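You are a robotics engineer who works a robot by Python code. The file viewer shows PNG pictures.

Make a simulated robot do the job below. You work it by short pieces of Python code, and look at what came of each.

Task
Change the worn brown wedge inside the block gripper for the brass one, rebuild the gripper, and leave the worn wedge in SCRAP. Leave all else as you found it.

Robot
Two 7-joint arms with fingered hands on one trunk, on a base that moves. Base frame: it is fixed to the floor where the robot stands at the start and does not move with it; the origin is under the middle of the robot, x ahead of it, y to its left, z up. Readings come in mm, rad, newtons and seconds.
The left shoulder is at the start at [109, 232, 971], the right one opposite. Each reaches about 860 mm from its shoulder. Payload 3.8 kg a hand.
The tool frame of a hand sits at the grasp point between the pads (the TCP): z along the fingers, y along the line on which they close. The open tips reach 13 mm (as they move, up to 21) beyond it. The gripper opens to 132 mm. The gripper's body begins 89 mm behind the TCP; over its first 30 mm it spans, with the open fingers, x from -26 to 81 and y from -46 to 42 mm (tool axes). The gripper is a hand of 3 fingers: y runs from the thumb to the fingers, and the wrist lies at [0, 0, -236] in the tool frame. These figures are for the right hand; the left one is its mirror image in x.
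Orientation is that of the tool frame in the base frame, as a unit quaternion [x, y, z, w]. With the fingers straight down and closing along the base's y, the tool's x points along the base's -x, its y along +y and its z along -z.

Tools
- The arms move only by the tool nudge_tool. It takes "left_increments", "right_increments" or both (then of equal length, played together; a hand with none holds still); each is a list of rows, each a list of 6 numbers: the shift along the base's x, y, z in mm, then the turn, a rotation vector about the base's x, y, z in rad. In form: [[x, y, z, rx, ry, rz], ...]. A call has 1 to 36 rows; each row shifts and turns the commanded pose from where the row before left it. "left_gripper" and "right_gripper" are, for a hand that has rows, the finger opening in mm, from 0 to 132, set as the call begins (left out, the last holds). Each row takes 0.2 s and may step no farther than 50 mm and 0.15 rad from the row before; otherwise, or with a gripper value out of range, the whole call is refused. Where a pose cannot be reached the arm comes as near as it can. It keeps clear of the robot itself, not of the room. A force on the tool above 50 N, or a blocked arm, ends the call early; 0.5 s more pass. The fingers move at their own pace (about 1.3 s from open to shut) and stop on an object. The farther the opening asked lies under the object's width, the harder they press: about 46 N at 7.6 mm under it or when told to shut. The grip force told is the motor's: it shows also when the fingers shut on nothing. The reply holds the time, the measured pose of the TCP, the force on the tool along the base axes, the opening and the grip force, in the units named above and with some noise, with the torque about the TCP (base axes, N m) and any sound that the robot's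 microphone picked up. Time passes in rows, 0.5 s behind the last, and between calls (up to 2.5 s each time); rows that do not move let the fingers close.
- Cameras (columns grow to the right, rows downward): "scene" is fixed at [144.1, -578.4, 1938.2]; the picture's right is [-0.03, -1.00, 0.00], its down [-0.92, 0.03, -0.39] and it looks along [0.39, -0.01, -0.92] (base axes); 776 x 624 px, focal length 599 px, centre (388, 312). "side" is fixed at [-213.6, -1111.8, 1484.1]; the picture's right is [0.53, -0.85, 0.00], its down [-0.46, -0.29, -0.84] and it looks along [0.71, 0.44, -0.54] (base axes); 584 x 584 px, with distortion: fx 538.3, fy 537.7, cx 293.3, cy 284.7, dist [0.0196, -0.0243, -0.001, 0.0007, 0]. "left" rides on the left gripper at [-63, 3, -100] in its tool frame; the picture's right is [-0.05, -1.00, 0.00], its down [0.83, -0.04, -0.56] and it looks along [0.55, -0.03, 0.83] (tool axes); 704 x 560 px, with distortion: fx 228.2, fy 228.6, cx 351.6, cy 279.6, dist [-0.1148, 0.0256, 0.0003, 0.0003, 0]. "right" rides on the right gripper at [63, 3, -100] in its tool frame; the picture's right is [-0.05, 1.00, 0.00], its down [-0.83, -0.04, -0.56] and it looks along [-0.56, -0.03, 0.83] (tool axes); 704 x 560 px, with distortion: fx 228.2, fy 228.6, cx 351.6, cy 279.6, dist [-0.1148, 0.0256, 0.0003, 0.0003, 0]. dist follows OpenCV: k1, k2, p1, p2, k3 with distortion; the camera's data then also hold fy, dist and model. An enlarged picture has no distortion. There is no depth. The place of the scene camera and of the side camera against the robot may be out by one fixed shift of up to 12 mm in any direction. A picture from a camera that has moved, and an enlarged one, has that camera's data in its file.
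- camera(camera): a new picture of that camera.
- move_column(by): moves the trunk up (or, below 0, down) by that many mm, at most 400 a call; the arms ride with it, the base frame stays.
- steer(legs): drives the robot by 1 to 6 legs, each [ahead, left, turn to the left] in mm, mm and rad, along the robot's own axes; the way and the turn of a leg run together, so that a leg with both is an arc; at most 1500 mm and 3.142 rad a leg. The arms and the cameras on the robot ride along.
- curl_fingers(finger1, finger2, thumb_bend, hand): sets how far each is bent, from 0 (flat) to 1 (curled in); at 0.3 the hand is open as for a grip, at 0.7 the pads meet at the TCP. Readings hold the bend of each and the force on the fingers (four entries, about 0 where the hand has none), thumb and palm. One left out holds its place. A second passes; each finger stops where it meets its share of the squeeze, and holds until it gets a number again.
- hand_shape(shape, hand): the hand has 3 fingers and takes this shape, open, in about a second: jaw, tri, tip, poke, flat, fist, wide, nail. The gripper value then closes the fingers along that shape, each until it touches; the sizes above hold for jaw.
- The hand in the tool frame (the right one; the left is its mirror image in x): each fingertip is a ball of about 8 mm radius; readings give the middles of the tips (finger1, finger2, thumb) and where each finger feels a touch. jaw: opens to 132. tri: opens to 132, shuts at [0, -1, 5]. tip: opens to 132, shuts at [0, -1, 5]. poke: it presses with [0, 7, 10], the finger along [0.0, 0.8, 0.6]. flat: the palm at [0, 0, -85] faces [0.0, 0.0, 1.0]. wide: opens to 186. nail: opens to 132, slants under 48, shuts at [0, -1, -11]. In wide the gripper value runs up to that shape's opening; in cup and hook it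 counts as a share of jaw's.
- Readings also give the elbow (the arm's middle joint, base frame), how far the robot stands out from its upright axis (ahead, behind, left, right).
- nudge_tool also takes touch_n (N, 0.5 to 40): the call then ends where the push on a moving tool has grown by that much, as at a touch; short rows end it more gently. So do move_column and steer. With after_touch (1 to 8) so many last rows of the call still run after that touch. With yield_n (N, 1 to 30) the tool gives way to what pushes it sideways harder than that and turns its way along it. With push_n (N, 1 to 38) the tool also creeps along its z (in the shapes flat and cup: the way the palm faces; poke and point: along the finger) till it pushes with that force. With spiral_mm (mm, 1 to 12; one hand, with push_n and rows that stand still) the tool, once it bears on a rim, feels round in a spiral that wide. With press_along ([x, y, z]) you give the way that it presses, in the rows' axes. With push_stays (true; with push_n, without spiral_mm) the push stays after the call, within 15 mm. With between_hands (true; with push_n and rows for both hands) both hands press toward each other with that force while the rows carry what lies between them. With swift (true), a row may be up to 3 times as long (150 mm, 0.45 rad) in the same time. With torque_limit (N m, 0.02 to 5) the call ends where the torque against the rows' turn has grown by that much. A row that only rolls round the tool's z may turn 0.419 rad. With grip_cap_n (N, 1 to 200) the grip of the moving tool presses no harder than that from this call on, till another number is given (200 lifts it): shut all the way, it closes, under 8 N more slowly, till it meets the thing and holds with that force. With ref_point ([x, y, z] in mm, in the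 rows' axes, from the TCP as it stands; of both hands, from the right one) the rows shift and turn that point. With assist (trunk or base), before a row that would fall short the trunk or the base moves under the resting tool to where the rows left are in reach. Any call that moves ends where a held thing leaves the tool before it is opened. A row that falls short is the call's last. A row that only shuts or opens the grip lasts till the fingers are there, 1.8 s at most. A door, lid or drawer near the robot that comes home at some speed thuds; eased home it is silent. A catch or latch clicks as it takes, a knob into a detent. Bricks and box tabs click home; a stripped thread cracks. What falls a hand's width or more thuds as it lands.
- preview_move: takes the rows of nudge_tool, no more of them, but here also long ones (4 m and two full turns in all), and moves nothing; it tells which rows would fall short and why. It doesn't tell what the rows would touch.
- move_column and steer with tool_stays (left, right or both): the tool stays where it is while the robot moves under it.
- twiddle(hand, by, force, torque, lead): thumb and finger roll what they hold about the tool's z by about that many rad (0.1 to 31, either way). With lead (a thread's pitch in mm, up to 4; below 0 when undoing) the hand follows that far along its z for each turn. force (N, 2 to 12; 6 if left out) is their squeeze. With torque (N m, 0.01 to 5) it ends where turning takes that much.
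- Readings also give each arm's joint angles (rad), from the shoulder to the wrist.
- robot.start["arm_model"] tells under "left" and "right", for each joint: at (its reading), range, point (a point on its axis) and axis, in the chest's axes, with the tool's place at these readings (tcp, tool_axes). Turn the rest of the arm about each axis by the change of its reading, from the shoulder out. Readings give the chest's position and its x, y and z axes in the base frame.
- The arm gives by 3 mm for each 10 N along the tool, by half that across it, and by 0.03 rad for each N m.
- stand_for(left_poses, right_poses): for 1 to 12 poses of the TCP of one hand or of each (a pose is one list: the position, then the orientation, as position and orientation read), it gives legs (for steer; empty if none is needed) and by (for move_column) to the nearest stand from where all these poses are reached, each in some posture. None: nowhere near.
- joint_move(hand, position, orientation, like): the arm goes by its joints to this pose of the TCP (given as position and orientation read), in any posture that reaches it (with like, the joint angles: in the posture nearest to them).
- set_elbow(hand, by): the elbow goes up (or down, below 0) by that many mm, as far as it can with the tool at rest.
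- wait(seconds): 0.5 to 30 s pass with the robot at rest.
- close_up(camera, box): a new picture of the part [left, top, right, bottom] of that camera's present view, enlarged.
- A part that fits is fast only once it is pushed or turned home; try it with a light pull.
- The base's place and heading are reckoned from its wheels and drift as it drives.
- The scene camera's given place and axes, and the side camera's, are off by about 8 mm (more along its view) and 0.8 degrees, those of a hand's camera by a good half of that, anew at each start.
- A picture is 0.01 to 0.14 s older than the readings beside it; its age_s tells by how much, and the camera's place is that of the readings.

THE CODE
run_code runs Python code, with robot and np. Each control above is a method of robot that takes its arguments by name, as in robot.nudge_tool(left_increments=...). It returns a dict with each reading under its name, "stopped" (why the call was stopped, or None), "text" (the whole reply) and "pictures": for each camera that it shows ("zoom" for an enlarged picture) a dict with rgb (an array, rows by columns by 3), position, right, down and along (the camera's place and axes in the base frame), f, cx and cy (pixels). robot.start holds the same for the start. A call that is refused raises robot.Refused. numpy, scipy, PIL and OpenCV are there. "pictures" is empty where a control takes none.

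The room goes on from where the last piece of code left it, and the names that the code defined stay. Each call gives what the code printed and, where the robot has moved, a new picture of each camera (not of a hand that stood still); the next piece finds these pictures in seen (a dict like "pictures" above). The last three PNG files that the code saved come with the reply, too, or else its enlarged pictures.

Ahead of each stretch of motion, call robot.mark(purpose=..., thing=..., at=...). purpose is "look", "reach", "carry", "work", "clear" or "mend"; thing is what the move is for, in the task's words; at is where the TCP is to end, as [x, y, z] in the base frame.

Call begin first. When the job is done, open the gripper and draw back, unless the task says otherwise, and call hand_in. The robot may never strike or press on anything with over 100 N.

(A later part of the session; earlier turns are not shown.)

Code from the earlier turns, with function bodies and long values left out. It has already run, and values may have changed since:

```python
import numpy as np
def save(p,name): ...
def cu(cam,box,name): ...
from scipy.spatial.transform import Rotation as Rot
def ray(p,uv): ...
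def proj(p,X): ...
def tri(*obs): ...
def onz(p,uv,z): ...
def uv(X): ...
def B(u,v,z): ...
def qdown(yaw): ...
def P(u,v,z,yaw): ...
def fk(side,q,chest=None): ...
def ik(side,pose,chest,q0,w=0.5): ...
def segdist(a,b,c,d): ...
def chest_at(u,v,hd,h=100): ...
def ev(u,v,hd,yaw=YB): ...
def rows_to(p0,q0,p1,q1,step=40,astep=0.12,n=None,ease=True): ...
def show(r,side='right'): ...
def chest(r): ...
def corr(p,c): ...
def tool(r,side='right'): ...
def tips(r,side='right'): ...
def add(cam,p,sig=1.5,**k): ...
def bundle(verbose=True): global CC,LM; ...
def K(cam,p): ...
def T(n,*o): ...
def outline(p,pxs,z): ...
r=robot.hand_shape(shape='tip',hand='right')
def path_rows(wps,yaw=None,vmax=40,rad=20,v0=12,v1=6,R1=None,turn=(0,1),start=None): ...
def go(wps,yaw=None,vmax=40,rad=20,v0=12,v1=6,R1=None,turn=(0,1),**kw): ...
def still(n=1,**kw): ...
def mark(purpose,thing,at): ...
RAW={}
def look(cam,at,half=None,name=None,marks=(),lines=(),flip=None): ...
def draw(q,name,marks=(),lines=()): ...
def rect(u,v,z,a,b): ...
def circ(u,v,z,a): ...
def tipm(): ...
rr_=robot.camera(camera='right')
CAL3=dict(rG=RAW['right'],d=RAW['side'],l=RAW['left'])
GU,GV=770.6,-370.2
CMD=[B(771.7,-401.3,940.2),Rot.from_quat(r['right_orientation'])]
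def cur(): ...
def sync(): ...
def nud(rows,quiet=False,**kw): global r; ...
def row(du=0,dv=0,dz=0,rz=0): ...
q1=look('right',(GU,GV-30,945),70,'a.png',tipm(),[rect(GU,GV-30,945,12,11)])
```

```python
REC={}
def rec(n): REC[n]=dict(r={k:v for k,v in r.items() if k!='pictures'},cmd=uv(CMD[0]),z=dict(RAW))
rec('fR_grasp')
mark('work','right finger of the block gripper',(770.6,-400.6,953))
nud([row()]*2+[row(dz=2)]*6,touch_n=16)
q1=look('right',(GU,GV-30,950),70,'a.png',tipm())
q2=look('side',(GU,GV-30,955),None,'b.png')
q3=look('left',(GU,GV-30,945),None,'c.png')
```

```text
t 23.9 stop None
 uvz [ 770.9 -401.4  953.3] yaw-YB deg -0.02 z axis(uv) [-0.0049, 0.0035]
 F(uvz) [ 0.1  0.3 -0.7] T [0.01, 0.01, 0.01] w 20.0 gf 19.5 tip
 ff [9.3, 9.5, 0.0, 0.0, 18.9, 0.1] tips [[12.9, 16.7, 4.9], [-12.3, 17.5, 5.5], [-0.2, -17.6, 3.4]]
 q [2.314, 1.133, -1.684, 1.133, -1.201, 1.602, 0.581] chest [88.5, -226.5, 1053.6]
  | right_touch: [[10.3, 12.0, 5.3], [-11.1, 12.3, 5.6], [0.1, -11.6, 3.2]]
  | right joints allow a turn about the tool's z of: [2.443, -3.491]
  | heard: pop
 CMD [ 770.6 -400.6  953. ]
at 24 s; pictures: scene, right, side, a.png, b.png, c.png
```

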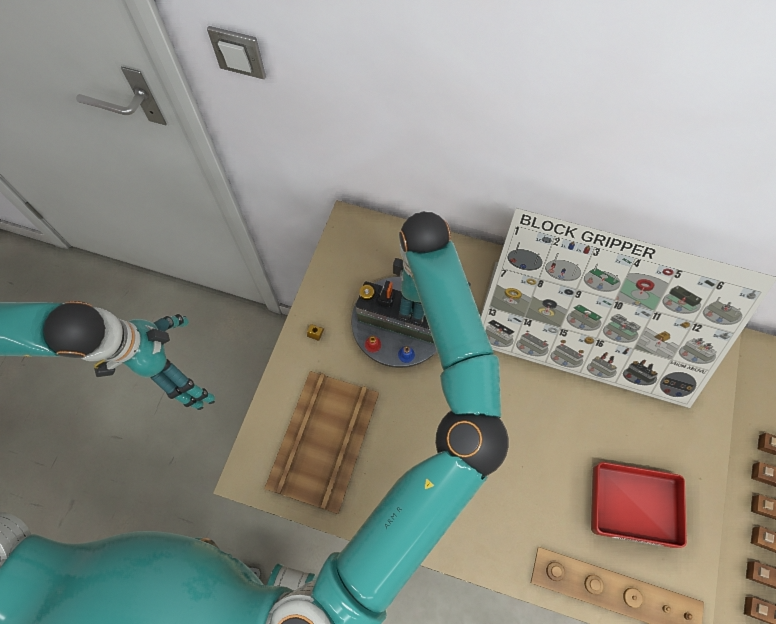

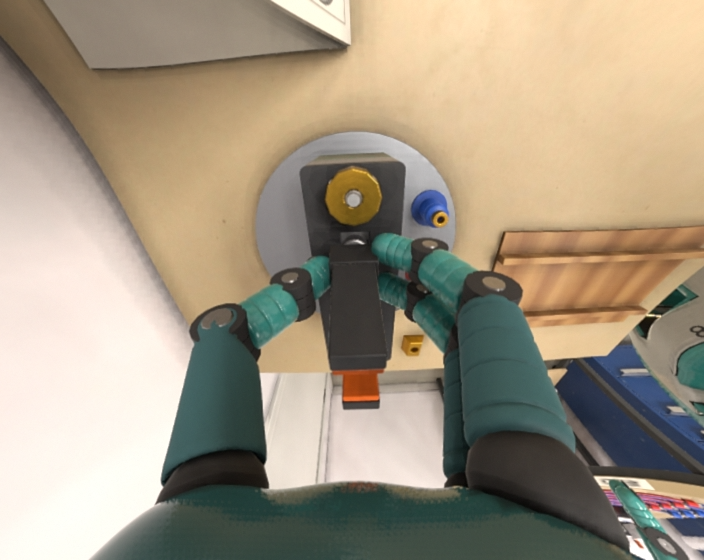

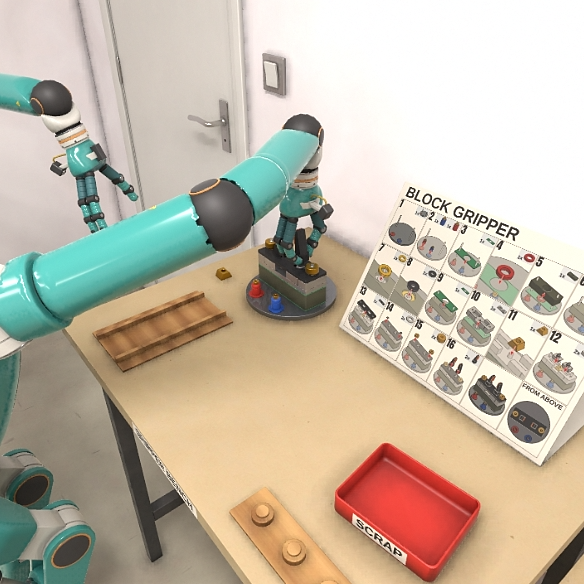

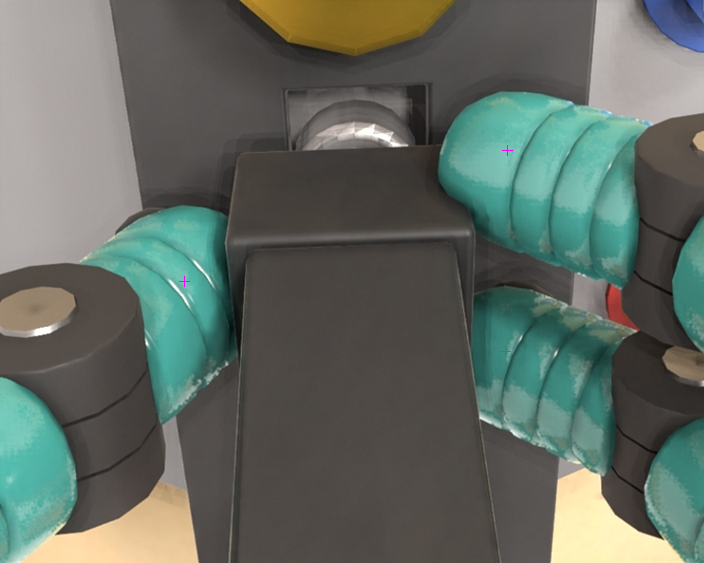

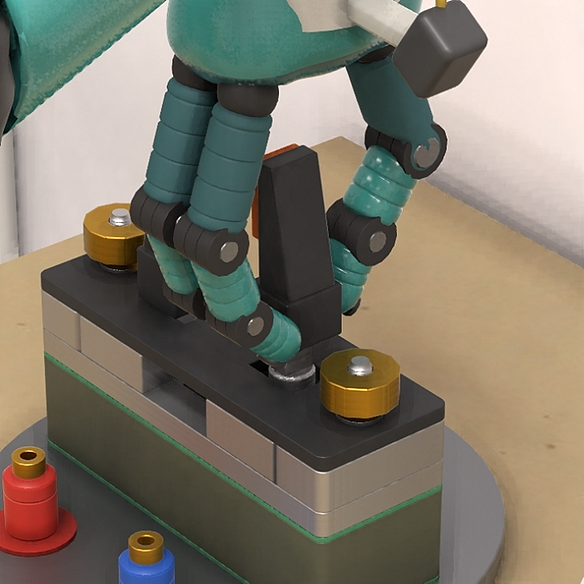

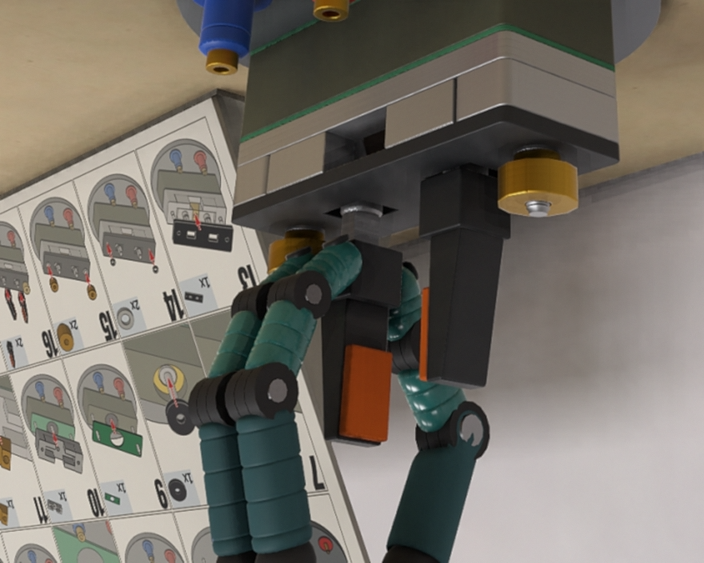

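```python
rec('fR_lift')
mark('carry','right finger of the block gripper',(620,-595,855))
rows=path_rows([(770.6,-400.6,990),(620,-595,960),(620,-595,866)],rad=45)
print(robot.preview_move(right_increments=rows)['text'])
nud(rows)
nud([row(dz=-2)]*9,touch_n=3)
q1=look('right',(620,-595,860),70,'a.png',tipm())
q2=look('side',(620,-595,870),None,'b.png')
q3=look('scene',(GU,GV,930),None,'c.png')
```

```text
every row is in reach
right fingertips at the last pose, as now bent (base frame): [[370.0, -772.0, 861.0], [378.0, -749.0, 861.0], [407.0, -772.0, 863.0]]
t 26.9 stop None
 uvz [ 619.7 -595.3  866.6] yaw-YB deg -0.08 z axis(uv) [-0.0049, 0.0035]
 F(uvz) [ 0.2 -0.  -0.2] T [0.01, 0.01, -0.02] w 20.0 gf 20.1 tip
 ff [9.3, 9.3, 0.1, 0.1, 18.7, 0.1] tips [[12.9, 16.7, 4.9], [-12.3, 17.5, 5.5], [-0.2, -17.6, 3.4]]
 q [2.149, 1.855, -1.74, 1.796, -1.33, 1.408, 0.469] chest [86.3, -226.6, 1055.2]
  | right_touch: [[10.5, 11.6, 5.9], [-10.7, 11.8, 4.6], [0.6, -11.7, 2.9]]
  | right joints allow a turn about the tool's z of: [2.443, -3.316]
 CMD [ 620. -595.  866.]
t 28.9 stop stopped in row 8 (right hand): the force on the tool changed by as much as was asked; the commanded pose now lies on the row's line, as far along as the tool got
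 uvz [ 620.4 -594.8  854.6] yaw-YB deg -0.08 z axis(uv) [-0.0049, 0.0035]
 F(uvz) [-0.2 -0.6  0.3] T [-0.03, 0.0, 0.03] w 20.3 gf 20.1 tip
 ff [9.7, 9.5, 0.0, 0.0, 19.3, 0.0] tips [[12.9, 16.7, 4.9], [-12.3, 17.5, 5.5], [-0.2, -17.6, 3.4]]
 q [2.121, 1.85, -1.747, 1.801, -1.339, 1.374, 0.471] chest [86.2, -226.5, 1055.2]
  | right_touch: [[10.2, 12.2, 5.6], [-10.8, 10.6, 4.9], [0.8, -11.3, 2.4]]
  | right joints allow a turn about the tool's z of: [2.443, -3.491]
  | stopped in row 8 (right hand): the force on the tool changed by as much as was asked; the commanded pose now lies on the row's line, as far along as the tool got
 CMD [ 620.4 -594.8  854.6]
at 29 s; pictures: scene, right, side, a.png, b.png, c.png
```

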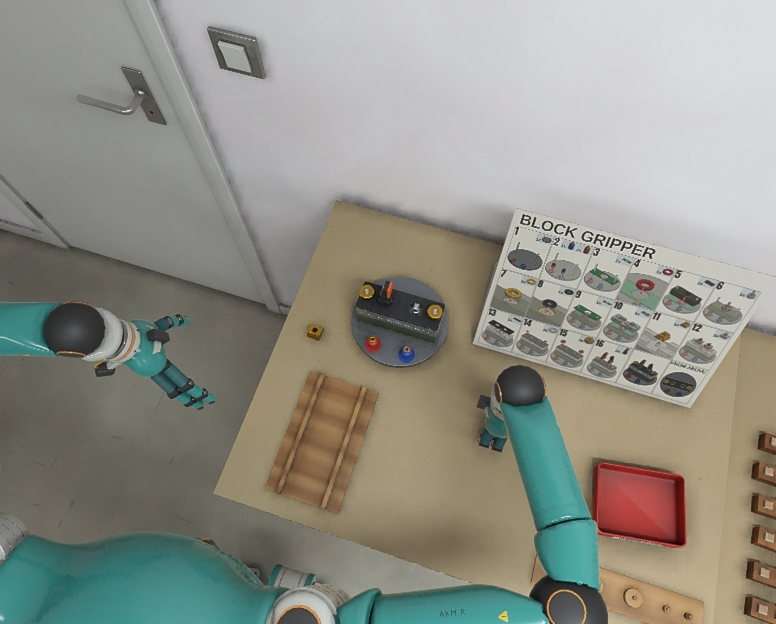

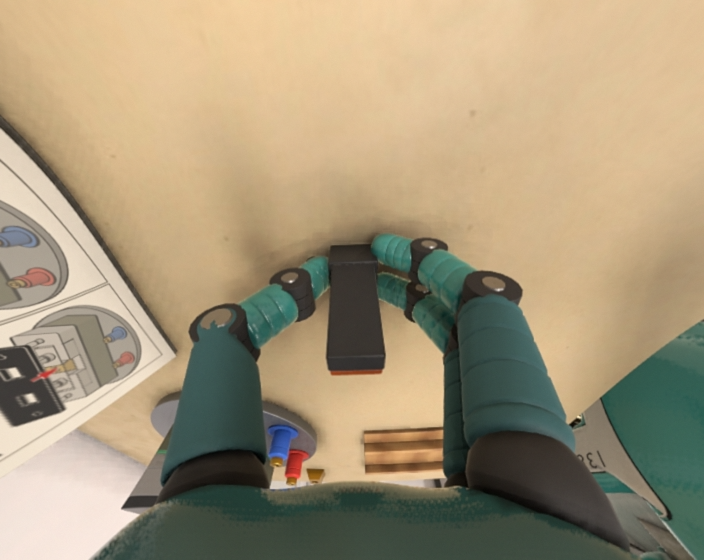

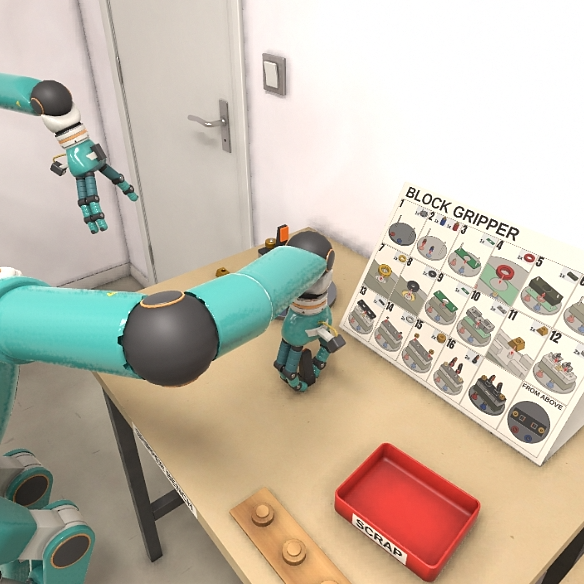

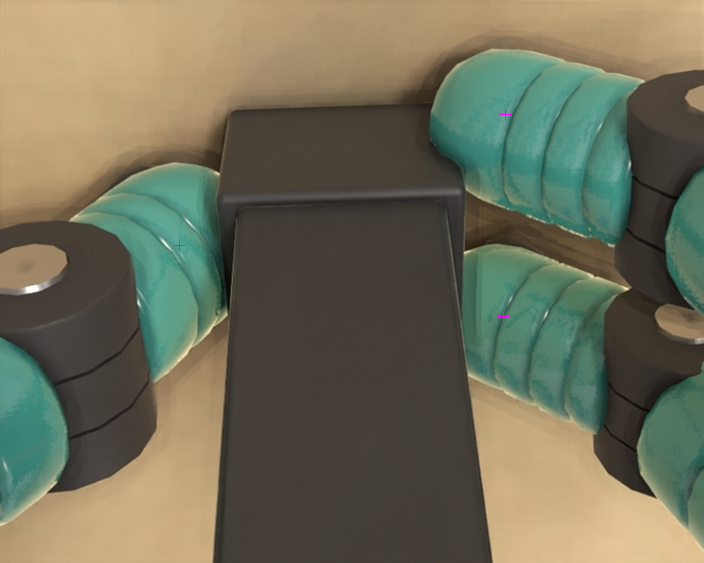

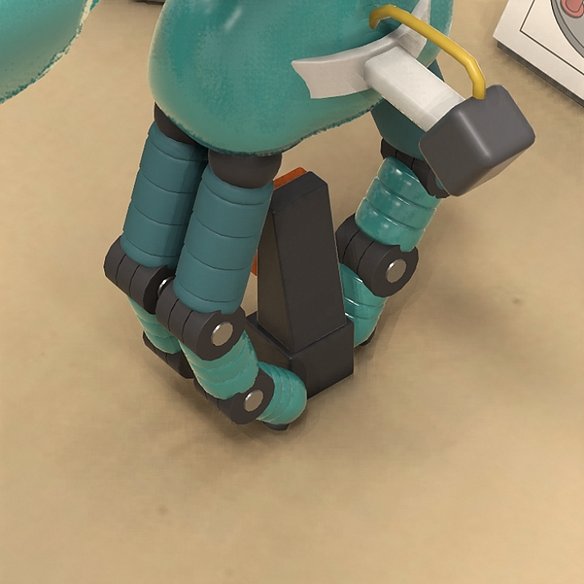

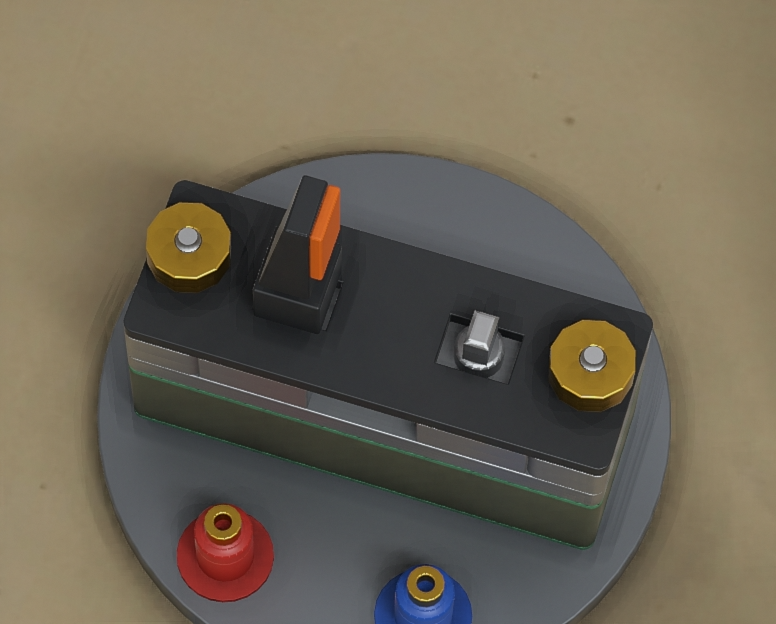

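```python
rec('fR_put');SC_post=q3
mark('clear','right finger of the block gripper',(620,-595,854.6))
still(2,grip=48,quiet=True)
mark('reach','left finger of the block gripper',(770.8,-340.6,941))
go([(620.4,-594.8,955),(770.8,-340.6,1038),(770.8,-340.6,941)],rad=35,v1=4)
q1=look('right',(GU,GV+30,945),70,'a.png',tipm(),[rect(GU,GV+30,945,12,11)])
q2=look('side',(GU,GV+30,955),None,'b.png')
q3=look('scene',(620,-595,860),None,'c.png')
```

```text
t 33.7 stop None
 uvz [ 769.7 -340.2  942.2] yaw-YB deg -0.02 z axis(uv) [-0.0021, 0.0039]
 F(uvz) [0.5 0.4 0.4] T [-0.02, -0.04, -0.01] w 48.1 gf 0.0 tip
 ff [0.1, 0.0, 0.1, 0.0, 0.0, 0.0] tips [[11.9, 31.8, 5.1], [-12.0, 31.4, 4.5], [0.0, -32.2, 3.4]]
 q [2.239, 1.019, -1.569, 1.129, -1.265, 1.606, 0.7] chest [87.2, -225.9, 1058.1]
  | right joints allow a turn about the tool's z of: [2.269, -3.665]
 CMD [ 770.8 -340.6  941. ]
at 34 s; pictures: scene, right, side, a.png, b.png, c.png
```

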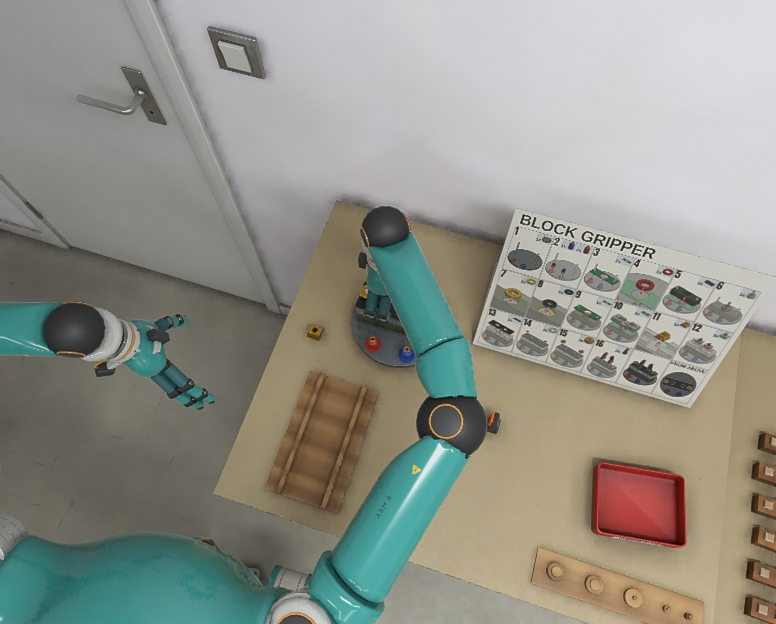

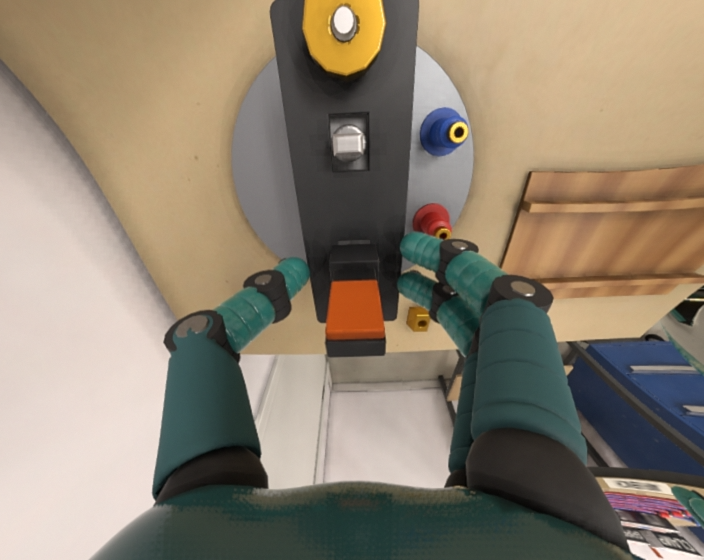

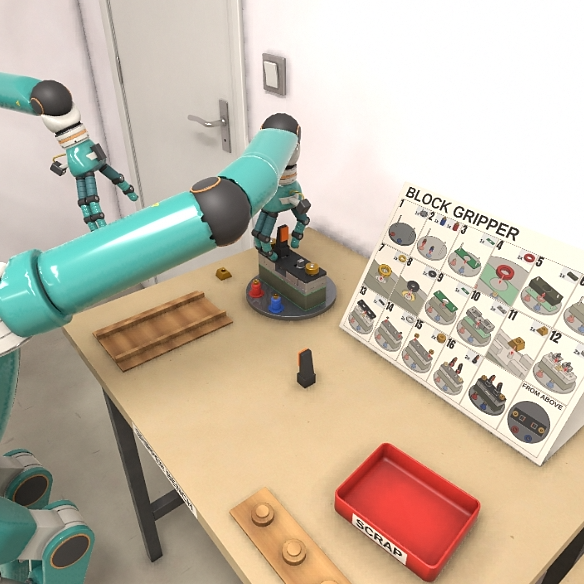

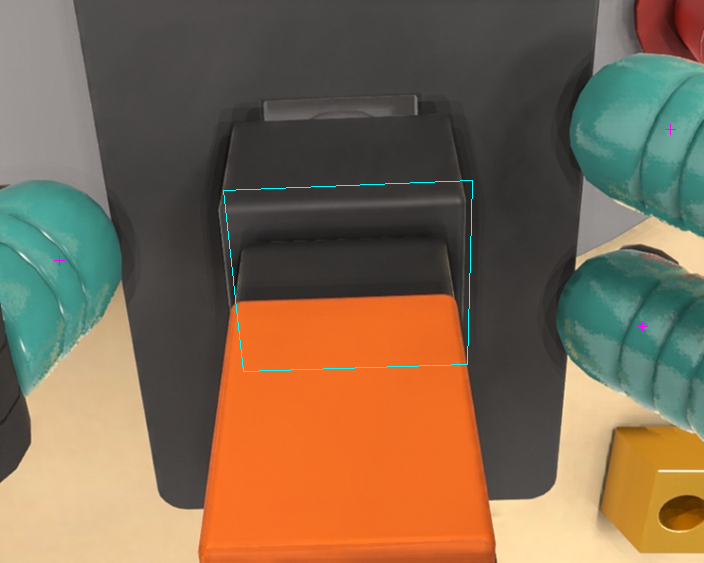

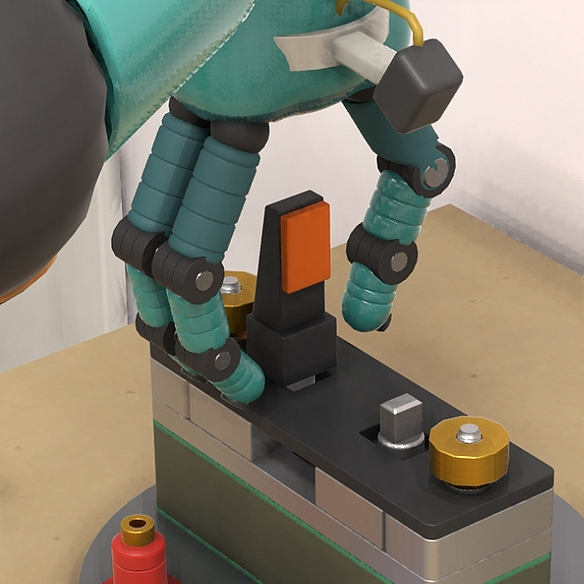

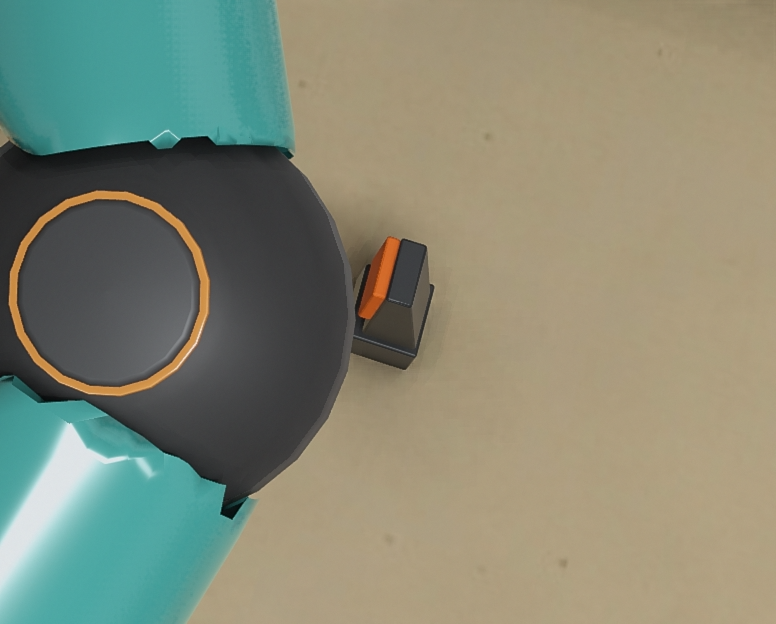

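```python
POST_r=look('right',(GU,GV-30,935),70,'a.png');POST_s=q2
mark('work','left finger of the block gripper',(770.8,-340.2,955))
nud([row(dv=0.4)]+[row()]*4,grip=0,grip_cap_n=20)
look('right',(GU,GV+30,945),70,'b.png');rec('fL_grasp')
nud([row()]+[row(dz=2)]*7,touch_n=16)
look('right',(GU,GV+30,957),70,'c.png');rec('fL_lift')
```

```text
t 36.1 stop None
 uvz [ 769.6 -340.5  942.1] yaw-YB deg -0.02 z axis(uv) [-0.0021, 0.0039]
 F(uvz) [-0.3 -0.  -0.3] T [0.01, 0.04, 0.01] w 19.2 gf 19.9 tip
 ff [9.3, 9.5, 0.0, 0.0, 18.8, 0.0] tips [[12.0, 17.8, 4.5], [-12.2, 18.6, 5.0], [-0.2, -16.6, 3.8]]
 q [2.239, 1.019, -1.567, 1.129, -1.265, 1.607, 0.698] chest [87.2, -226.0, 1058.1]
  | left_mean force: [0.16, 0.1, 0.13]
  | right_mean force: [-0.09, 0.12, 0.07]
  | right_touch: [[9.8, 12.4, 4.8], [-10.8, 12.0, 5.4], [-0.4, -10.7, 3.7]]
  | right joints allow a turn about the tool's z of: [2.269, -3.665]
 CMD [ 770.8 -340.2  941. ]
t 38.1 stop None
 uvz [ 771.7 -341.3  956.2] yaw-YB deg -0.02 z axis(uv) [0.0007, 0.0044]
 F(uvz) [-1.5  0.4 -0.9] T [0.01, -0.01, -0.03] w 19.3 gf 19.4 tip
 ff [9.1, 9.3, 0.0, 0.1, 18.8, 0.1] tips [[12.0, 17.8, 4.5], [-12.2, 18.6, 5.0], [-0.2, -16.6, 3.8]]
 q [2.26, 1.012, -1.562, 1.105, -1.262, 1.635, 0.689] chest [87.1, -225.9, 1058.1]
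  | right_touch: [[8.6, 13.3, 4.9], [-10.6, 12.3, 4.7], [-0.4, -10.7, 4.0]]
  | right joints allow a turn about the tool's z of: [2.618, -3.665]
  | heard: pop
 CMD [ 770.8 -340.2  955. ]
at 38 s; pictures: scene, right, side, a.png, b.png, c.png
```

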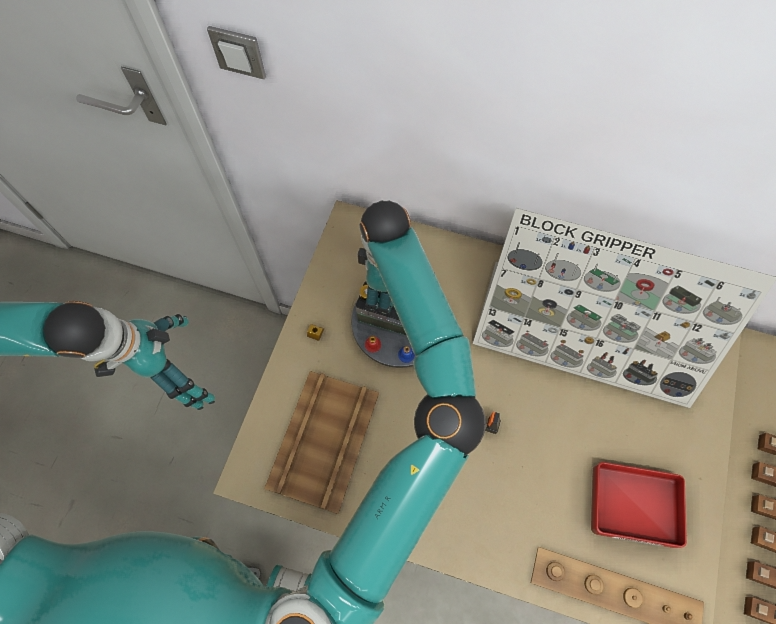

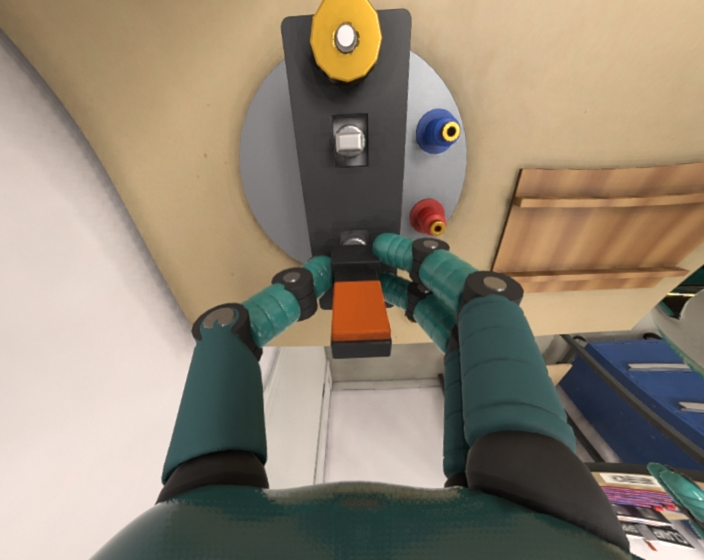

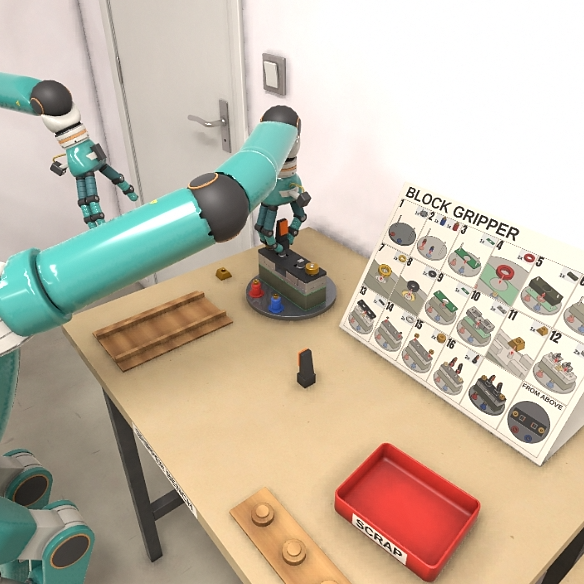

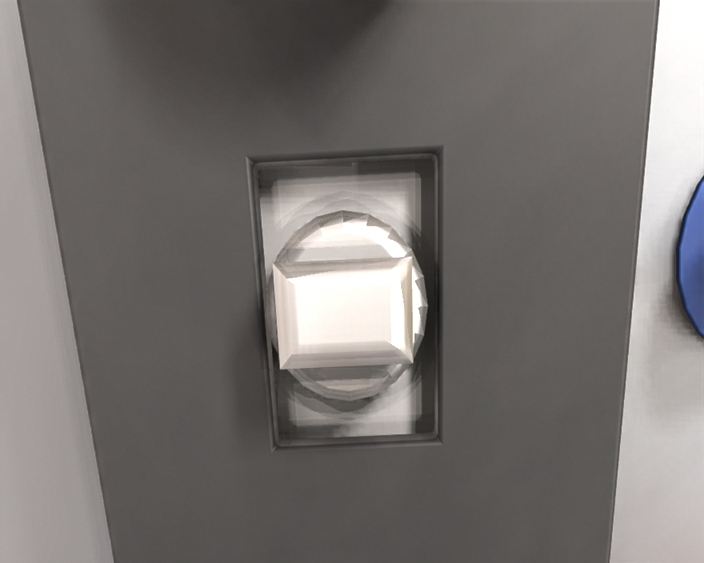

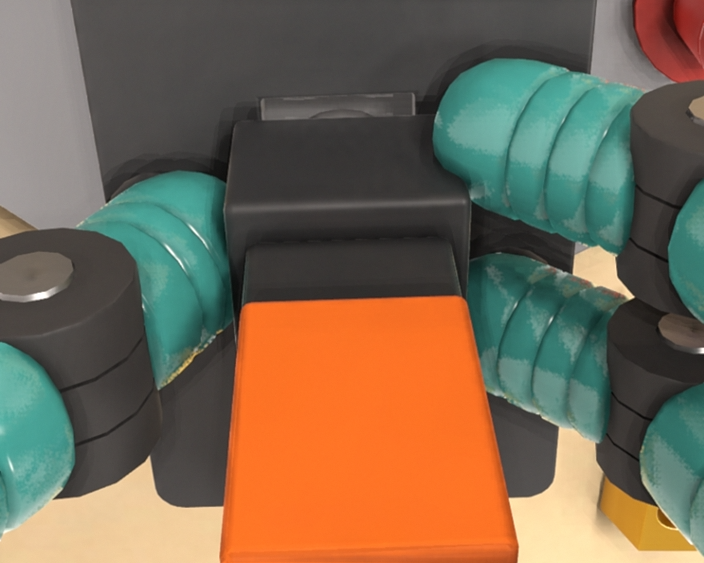

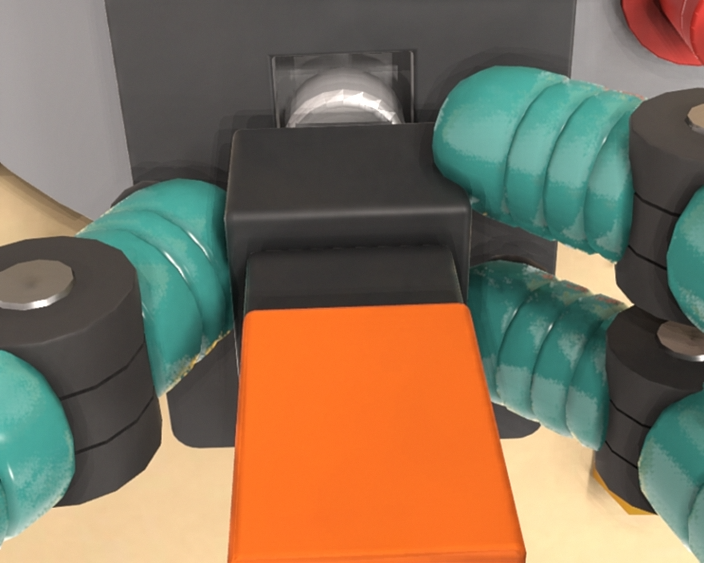

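```python
mark('carry','left finger of the block gripper',(620,-538,855))
go([(770.8,-340.2,995),(620,-538,965),(620,-538,863)],rad=45,quiet=True)
nud([row(dz=-2)]*8,touch_n=3)
look('right',(620,-538,860),70,'a.png');rec('fL_put')
SC_bare=look('scene',(GU,GV,930),None,'b.png')
if r['stopped']:
    mark('clear','left finger of the block gripper',tuple(uv(CMD[0])))
    still(2,grip=50,quiet=True)
    mark('reach','right nut',(770.8,-436.4,941))
    go([(620,-538,955),(770.8,-436.4,995),(770.8,-436.4,941)],rad=30,v1=4)
    q1=look('right',(GU,-436.4,940),70,'b.png',tipm(),[circ(770.6,-436.4,940,14)])
    q2=look('side',(GU,-436.4,945),None,'c.png')
```

```text
t 42.6 stop stopped in row 6 (right hand): the force on the tool changed by as much as was asked; the commanded pose now lies on the row's line, as far along as the tool got
 uvz [ 618.6 -537.7  855.1] yaw-YB deg -0.02 z axis(uv) [-0.0021, 0.0039]
 F(uvz) [-1.1  0.   0.4] T [-0.04, 0.01, 0.02] w 18.9 gf 19.5 tip
 ff [9.7, 9.7, 0.1, 0.0, 19.4, 0.1] tips [[11.5, 17.2, 5.1], [-11.8, 16.4, 4.3], [0.2, -18.1, 3.6]]
 q [2.0, 1.77, -1.58, 1.895, -1.361, 1.381, 0.654] chest [87.0, -225.9, 1058.1]
  | right_touch: [[9.4, 12.2, 5.3], [-11.3, 12.3, 5.2], [0.0, -11.6, 4.4]]
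  | right joints allow a turn about the tool's z of: [2.269, -3.665]
  | stopped in row 6 (right hand): the force on the tool changed by as much as was asked; the commanded pose now lies on the row's line, as far along as the tool got
 CMD [ 618.6 -537.7  855.1]
t 46.8 stop None
 uvz [ 772.3 -437.3  941.3] yaw-YB deg -0.02 z axis(uv) [0.0021, -0.0039]
 F(uvz) [-0.3 -0.2  0. ] T [0.01, 0.0, -0.03] w 48.5 gf 0.1 tip
 ff [0.1, 0.0, 0.0, 0.0, 0.0, 0.0] tips [[12.5, 32.9, 4.7], [-12.9, 33.2, 4.7], [-0.5, -33.9, 4.8]]
 q [2.15, 1.194, -1.463, 1.15, -1.347, 1.662, 0.55] chest [86.9, -226.2, 1056.8]
  | right joints allow a turn about the tool's z of: [2.443, -3.491]
 CMD [ 770.8 -436.4  941. ]
at 47 s; pictures: scene, right, side, a.png, b.png, c.png
```

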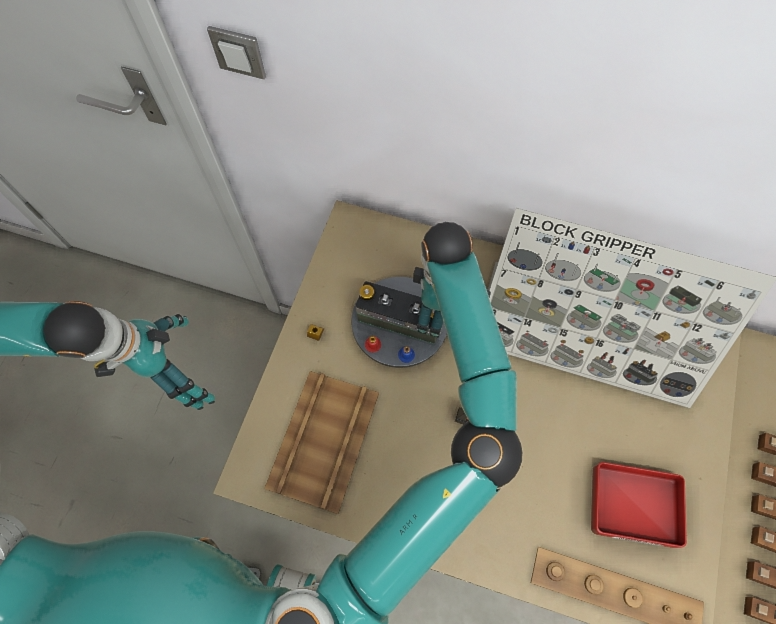

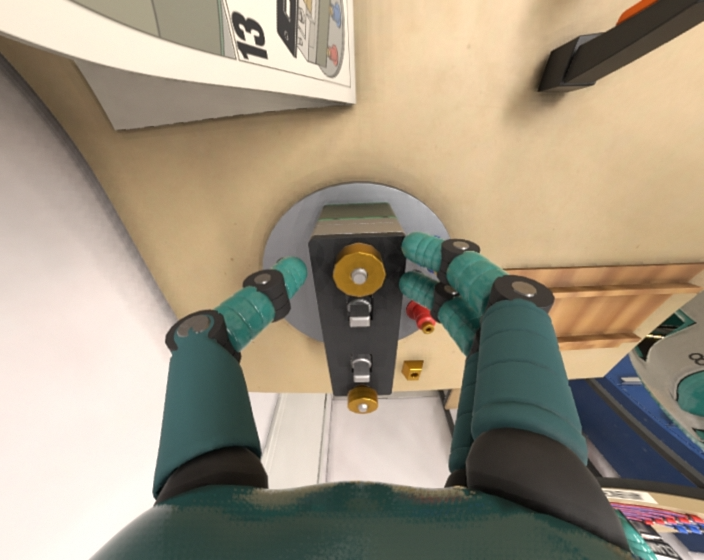

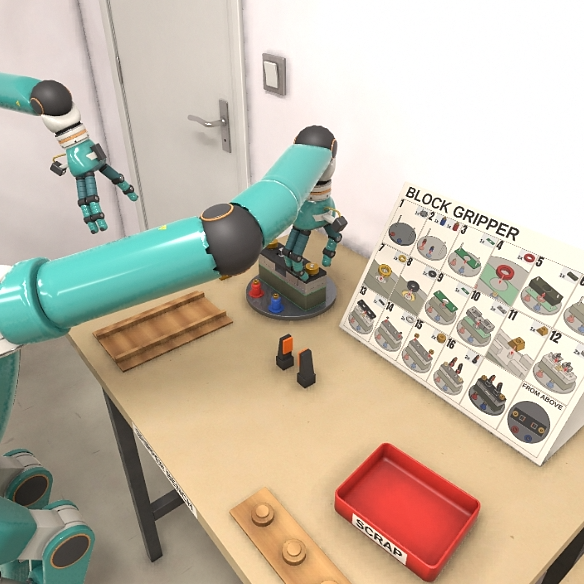

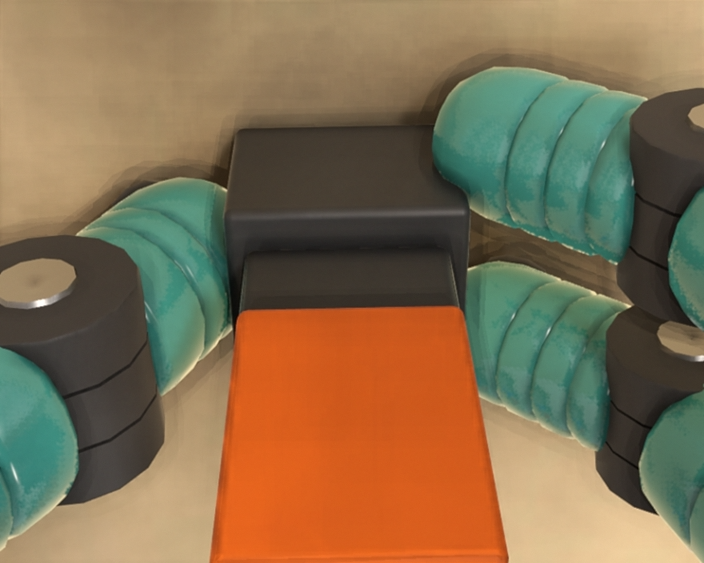

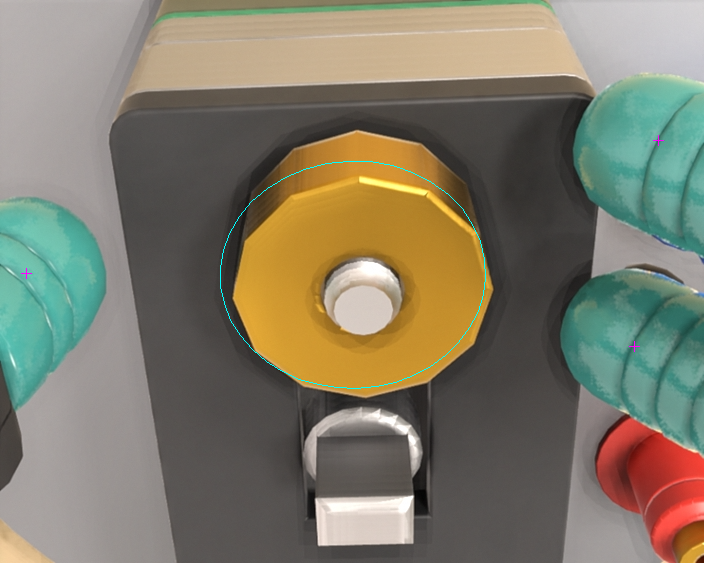

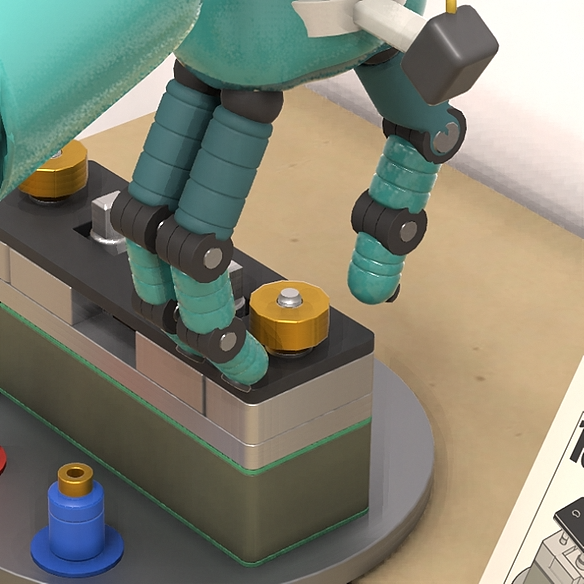

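```python
p,R=tool(r)
tt=[p+R@np.array(t) for t in ([12,32.5,4.8],[-12,32.5,4.8],[0,-32.6,4.4])]
print('side tips',proj(q2,tt),'obs (243,360) . (374,279)')
print('hand tips',proj(q1,tt))
print('stud side',proj(q2,LM['studR']),'hand',proj(q1,LM['studR']))
X,e=tri((q1,(363,310)),(q2,(289.5,294)));print(uv(X),e,R.T@(X-p))
q3=look('left',(GU,-400,945),None,'a.png',[tuple(uv(t)) for t in tt]+[tuple(uv(LM['studR'])),tuple(uv(LM['studL']))])
draw(q2,'b.png',[tuple(uv(t)) for t in tt]+[tuple(uv(LM['studR']))])
draw(SC_bare,'c.png',[tuple(uv(LM['studR'])),tuple(uv(LM['studL']))])
```

```text
side tips [[244.9 360.9]
 [198.  331. ]
 [370.2 279.8]] obs (243,360) . (374,279)
hand tips [[653.3 144.5]
 [629.  339.9]
 [ 36.2 271.5]]
stud side [291.2 294.7] hand [355.1 301.3]
[ 769.8 -435.9  944.3] [0.3, 0.3] [-1.3  2.5 -3. ]
at 47 s; pictures: a.png, b.png, c.png
```

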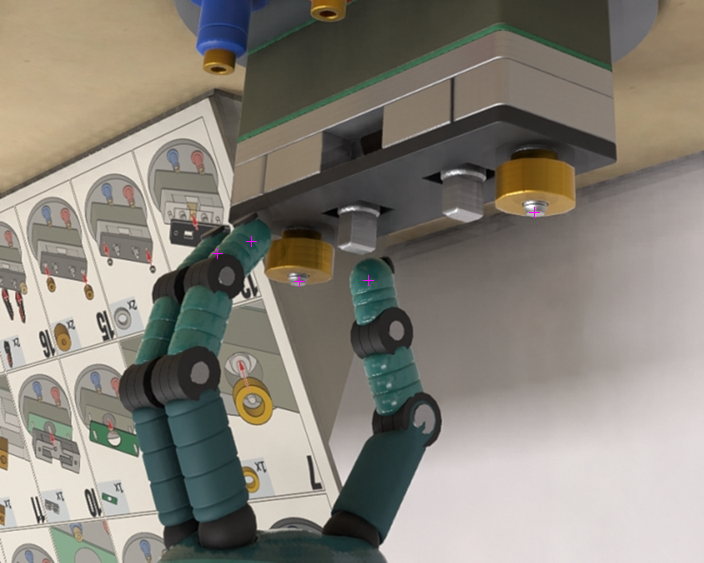

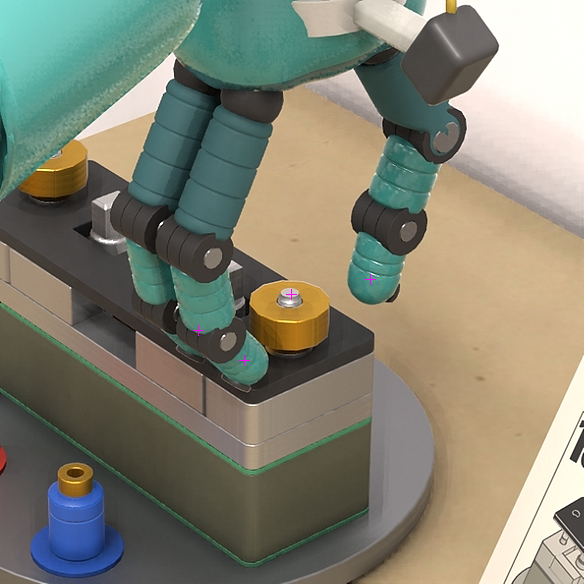

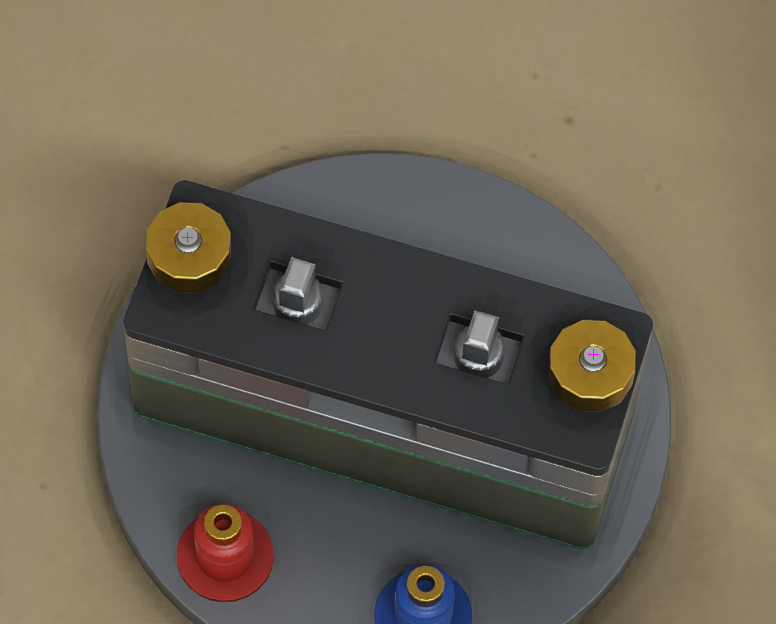

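```python
def ontoolx(q,px,x):
    p,R=tool(r);o,d=ray(q,px);o=R.T@(o-p);d=R.T@d;return o+d*(x-o[0])/d[0]
for n,px,x in [('f1 dip',(229,342),22),('f1 pip',(213,258),23),('th dip',(409,231),10),('th pip',(449,135),12)]: print(n,ontoolx(q2,px,x))
for n,px,x in [('f2 dip',(226,276),-22),('f2 pip',(200,373),-23),('th dip',(397,331),-10)]: print(n,ontoolx(q3,px,x))
sc=SC_bare
T('postR top front-left',(sc,(467,338)),(q1,(404,545)),(POST_s,(383,403)))
T('postR top front-right',(sc,(487,343)),(POST_s,(394,408)))
T('postR top back-right',(sc,(496,316)),(POST_s,(418,399)))
T('postR top c',(sc,(481.5,327)),(POST_s,(400,401)),(POST_r,(347,315)),(q3,(358,248)))
T('postL top c',(sc,(299,273)),(q3,(462,217)))
print(outline(POST_r,[(274,265),(413,257),(413,363),(280,369)],939))
print(outline(POST_r,[(247,156),(443,146),(442,443),(272,450)],924.3))
print(outline(q1,[(234,298),(493,290),(360,178),(366,397)],940.5))
print(outline(q1,[(324,297),(402,294)],941))
```

```text
f1 dip [ 22.   47.5 -13.2]
f1 pip [ 23.   54.9 -47.1]
th dip [ 10.  -40.2 -16.2]
th pip [ 12.  -54.8 -48.1]
f2 dip [-22.   47.7 -12.5]
f2 pip [-23.   54.  -45.7]
th dip [-10.  -41.  -15.4]
postR top front-left [ 765.6 -396.8  938.5] [0.6, 0.3, 0.5]
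postR top front-right [ 765.6 -403.2  939.2] [0.6, 0.6]
postR top back-right [ 775.7 -403.3  938.9] [0.3, 0.3]
postR top c [ 771.1 -399.5  937.8] [0.7, 0.5, 0.4, 0.4]
postL top c [ 771.4 -340.4  938.1] [0.4, 0.4]
[[ 777.3 -403.2  939. ]
 [ 765.5 -403.2  939. ]
 [ 765.6 -395.3  939. ]
 [ 777.5 -395.4  939. ]]
[[ 780.2 -411.8  924.3]
 [ 762.  -411.7  924.3]
 [ 762.1 -386.8  924.3]
 [ 780.2 -386.9  924.3]]
[[ 783.3 -435.2  940.5]
 [ 755.9 -435.1  940.5]
 [ 769.5 -448.7  940.5]
 [ 769.6 -421.5  940.5]]
[[ 773.7 -435.3  941. ]
 [ 765.5 -435.3  941. ]]
at 47 s; pictures: none, as the robot has not moved
```

```python
def clear(theta,ztcp,yf,yt,side=+1):
    # hand turned CCW by theta about the stud; post lies at +v*side
    out=[]
    for x,y,ang,sg in [(12,yf,48,1),(-12,yf,48,1),(0,-yt,30,-1)]:
        a=np.radians(ang);best=99
        for s,rad in [(0,8.5),(5,8.5),(10,8.5),(15,8.5),(23,12),(-99,4)]:
            if s==-99: yy,zz=y+sg*7*np.cos(a),4.8+7*np.sin(a)
            else: yy,zz=y+sg*s*np.sin(a),4.8-s*np.cos(a)
            u0,v0=-yy,-x;c,sn=np.cos(theta),np.sin(theta);u_,v_=c*u0-sn*v0,sn*u0+c*v0;z_=ztcp-zz
            d=np.linalg.norm([max(abs(u_)-6,0),max(abs(v_-side*36.3)-4,0),max(z_-938.5,0)])-rad;best=min(best,d)
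        out.append(best)
    return np.array(out)
for t in range(-50,91,10): print(t,clear(np.radians(t),941.5,18,22),clear(np.radians(t),941.5,22,26))
```

```text
-50 [19.9 -1.3 41.3] [19.9 -3.2 44.8]
-40 [24.6  1.2 39.2] [24.4  0.5 42.5]
-30 [28.5  4.6 36.7] [28.5  4.5 39.7]
-20 [31.8  7.9 33.9] [32.1  8.6 36.6]
-10 [34.8 11.4 30.9] [35.5 13.  33.2]
0 [37.4 15.1 27.5] [38.6 17.3 29.5]
10 [39.7 18.9 24. ] [41.3 21.6 25.5]
20 [41.7 22.6 20.3] [43.7 25.7 21.3]
30 [43.3 26.1 16.5] [45.7 29.5 16.9]
40 [44.6 29.5 12.6] [47.2 33.1 12.4]
50 [45.3 32.6  8.4] [48.4 36.4  7.9]
60 [45.4 35.5  4.5] [48.9 39.4  3. ]
70 [44.8 38.   1.4] [48.6 42.  -1.4]
80 [43.7 40.3  0.1] [47.6 44.3 -3.6]
90 [42.2 42.2 -0.3] [46.1 46.1 -3.9]
at 47 s; pictures: none, as the robot has not moved
```

```python
A0,A1=np.radians(-32),np.radians(58)
mark('work','right nut',(769.9,-435.9,941.5))
nud([row(-1.15,0.65,0.1,A0/2)]*2,grip=35)
nud([row()]*3,grip=0,grip_cap_n=20)
q1=look('right',(GU,-436.4,940),70,'a.png',tipm())
q2=look('side',(GU,-436.4,945),None,'b.png')
q3=look('left',(GU,-420,945),None,'c.png')
```

```text
t 47.7 stop None
 uvz [ 769.3 -435.1  941.3] yaw-YB deg -32.15 z axis(uv) [-0.0019, -0.0041]
 F(uvz) [0.7 0.4 0.8] T [0.0, 0.04, 0.0] w 33.5 gf 0.0 tip
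 ff [0.0, 0.0, 0.0, 0.0, 0.0, 0.0] tips [[11.7, 23.8, 3.8], [-12.9, 23.6, 4.3], [-0.6, -22.3, 2.6]]
 q [2.155, 1.197, -1.494, 1.166, -1.33, 1.642, 1.115] chest [86.9, -226.7, 1060.8]
  | right joints allow a turn about the tool's z of: [1.92, -4.014]
 CMD [ 768.5 -435.1  941.2]
t 49.2 stop None
 uvz [ 769.4 -435.1  941.3] yaw-YB deg -31.65 z axis(uv) [-0.0003, -0.0028]
 F(uvz) [ 0.1  0.9 -0.4] T [-0.01, 0.0, 0.03] w 18.6 gf 14.0 tip
 ff [6.1, 5.7, 0.1, 0.0, 11.7, 0.0] tips [[11.2, 14.6, 4.6], [-11.7, 14.2, 5.0], [0.5, -18.6, 4.7]]
 q [2.155, 1.197, -1.494, 1.166, -1.328, 1.642, 1.11] chest [86.9, -226.7, 1060.7]
  | left_mean force: [0.09, -0.02, -0.06]
  | right_mean force: [-0.03, -0.2, 0.24]
  | right_touch: [[7.3, 10.3, 5.0], [-7.6, 9.6, 5.3], [1.3, -13.3, 4.3]]
  | right joints allow a turn about the tool's z of: [1.92, -4.014]
 CMD [ 768.5 -435.1  941.2]
at 49 s; pictures: scene, right, side, a.png, b.png, c.png
```

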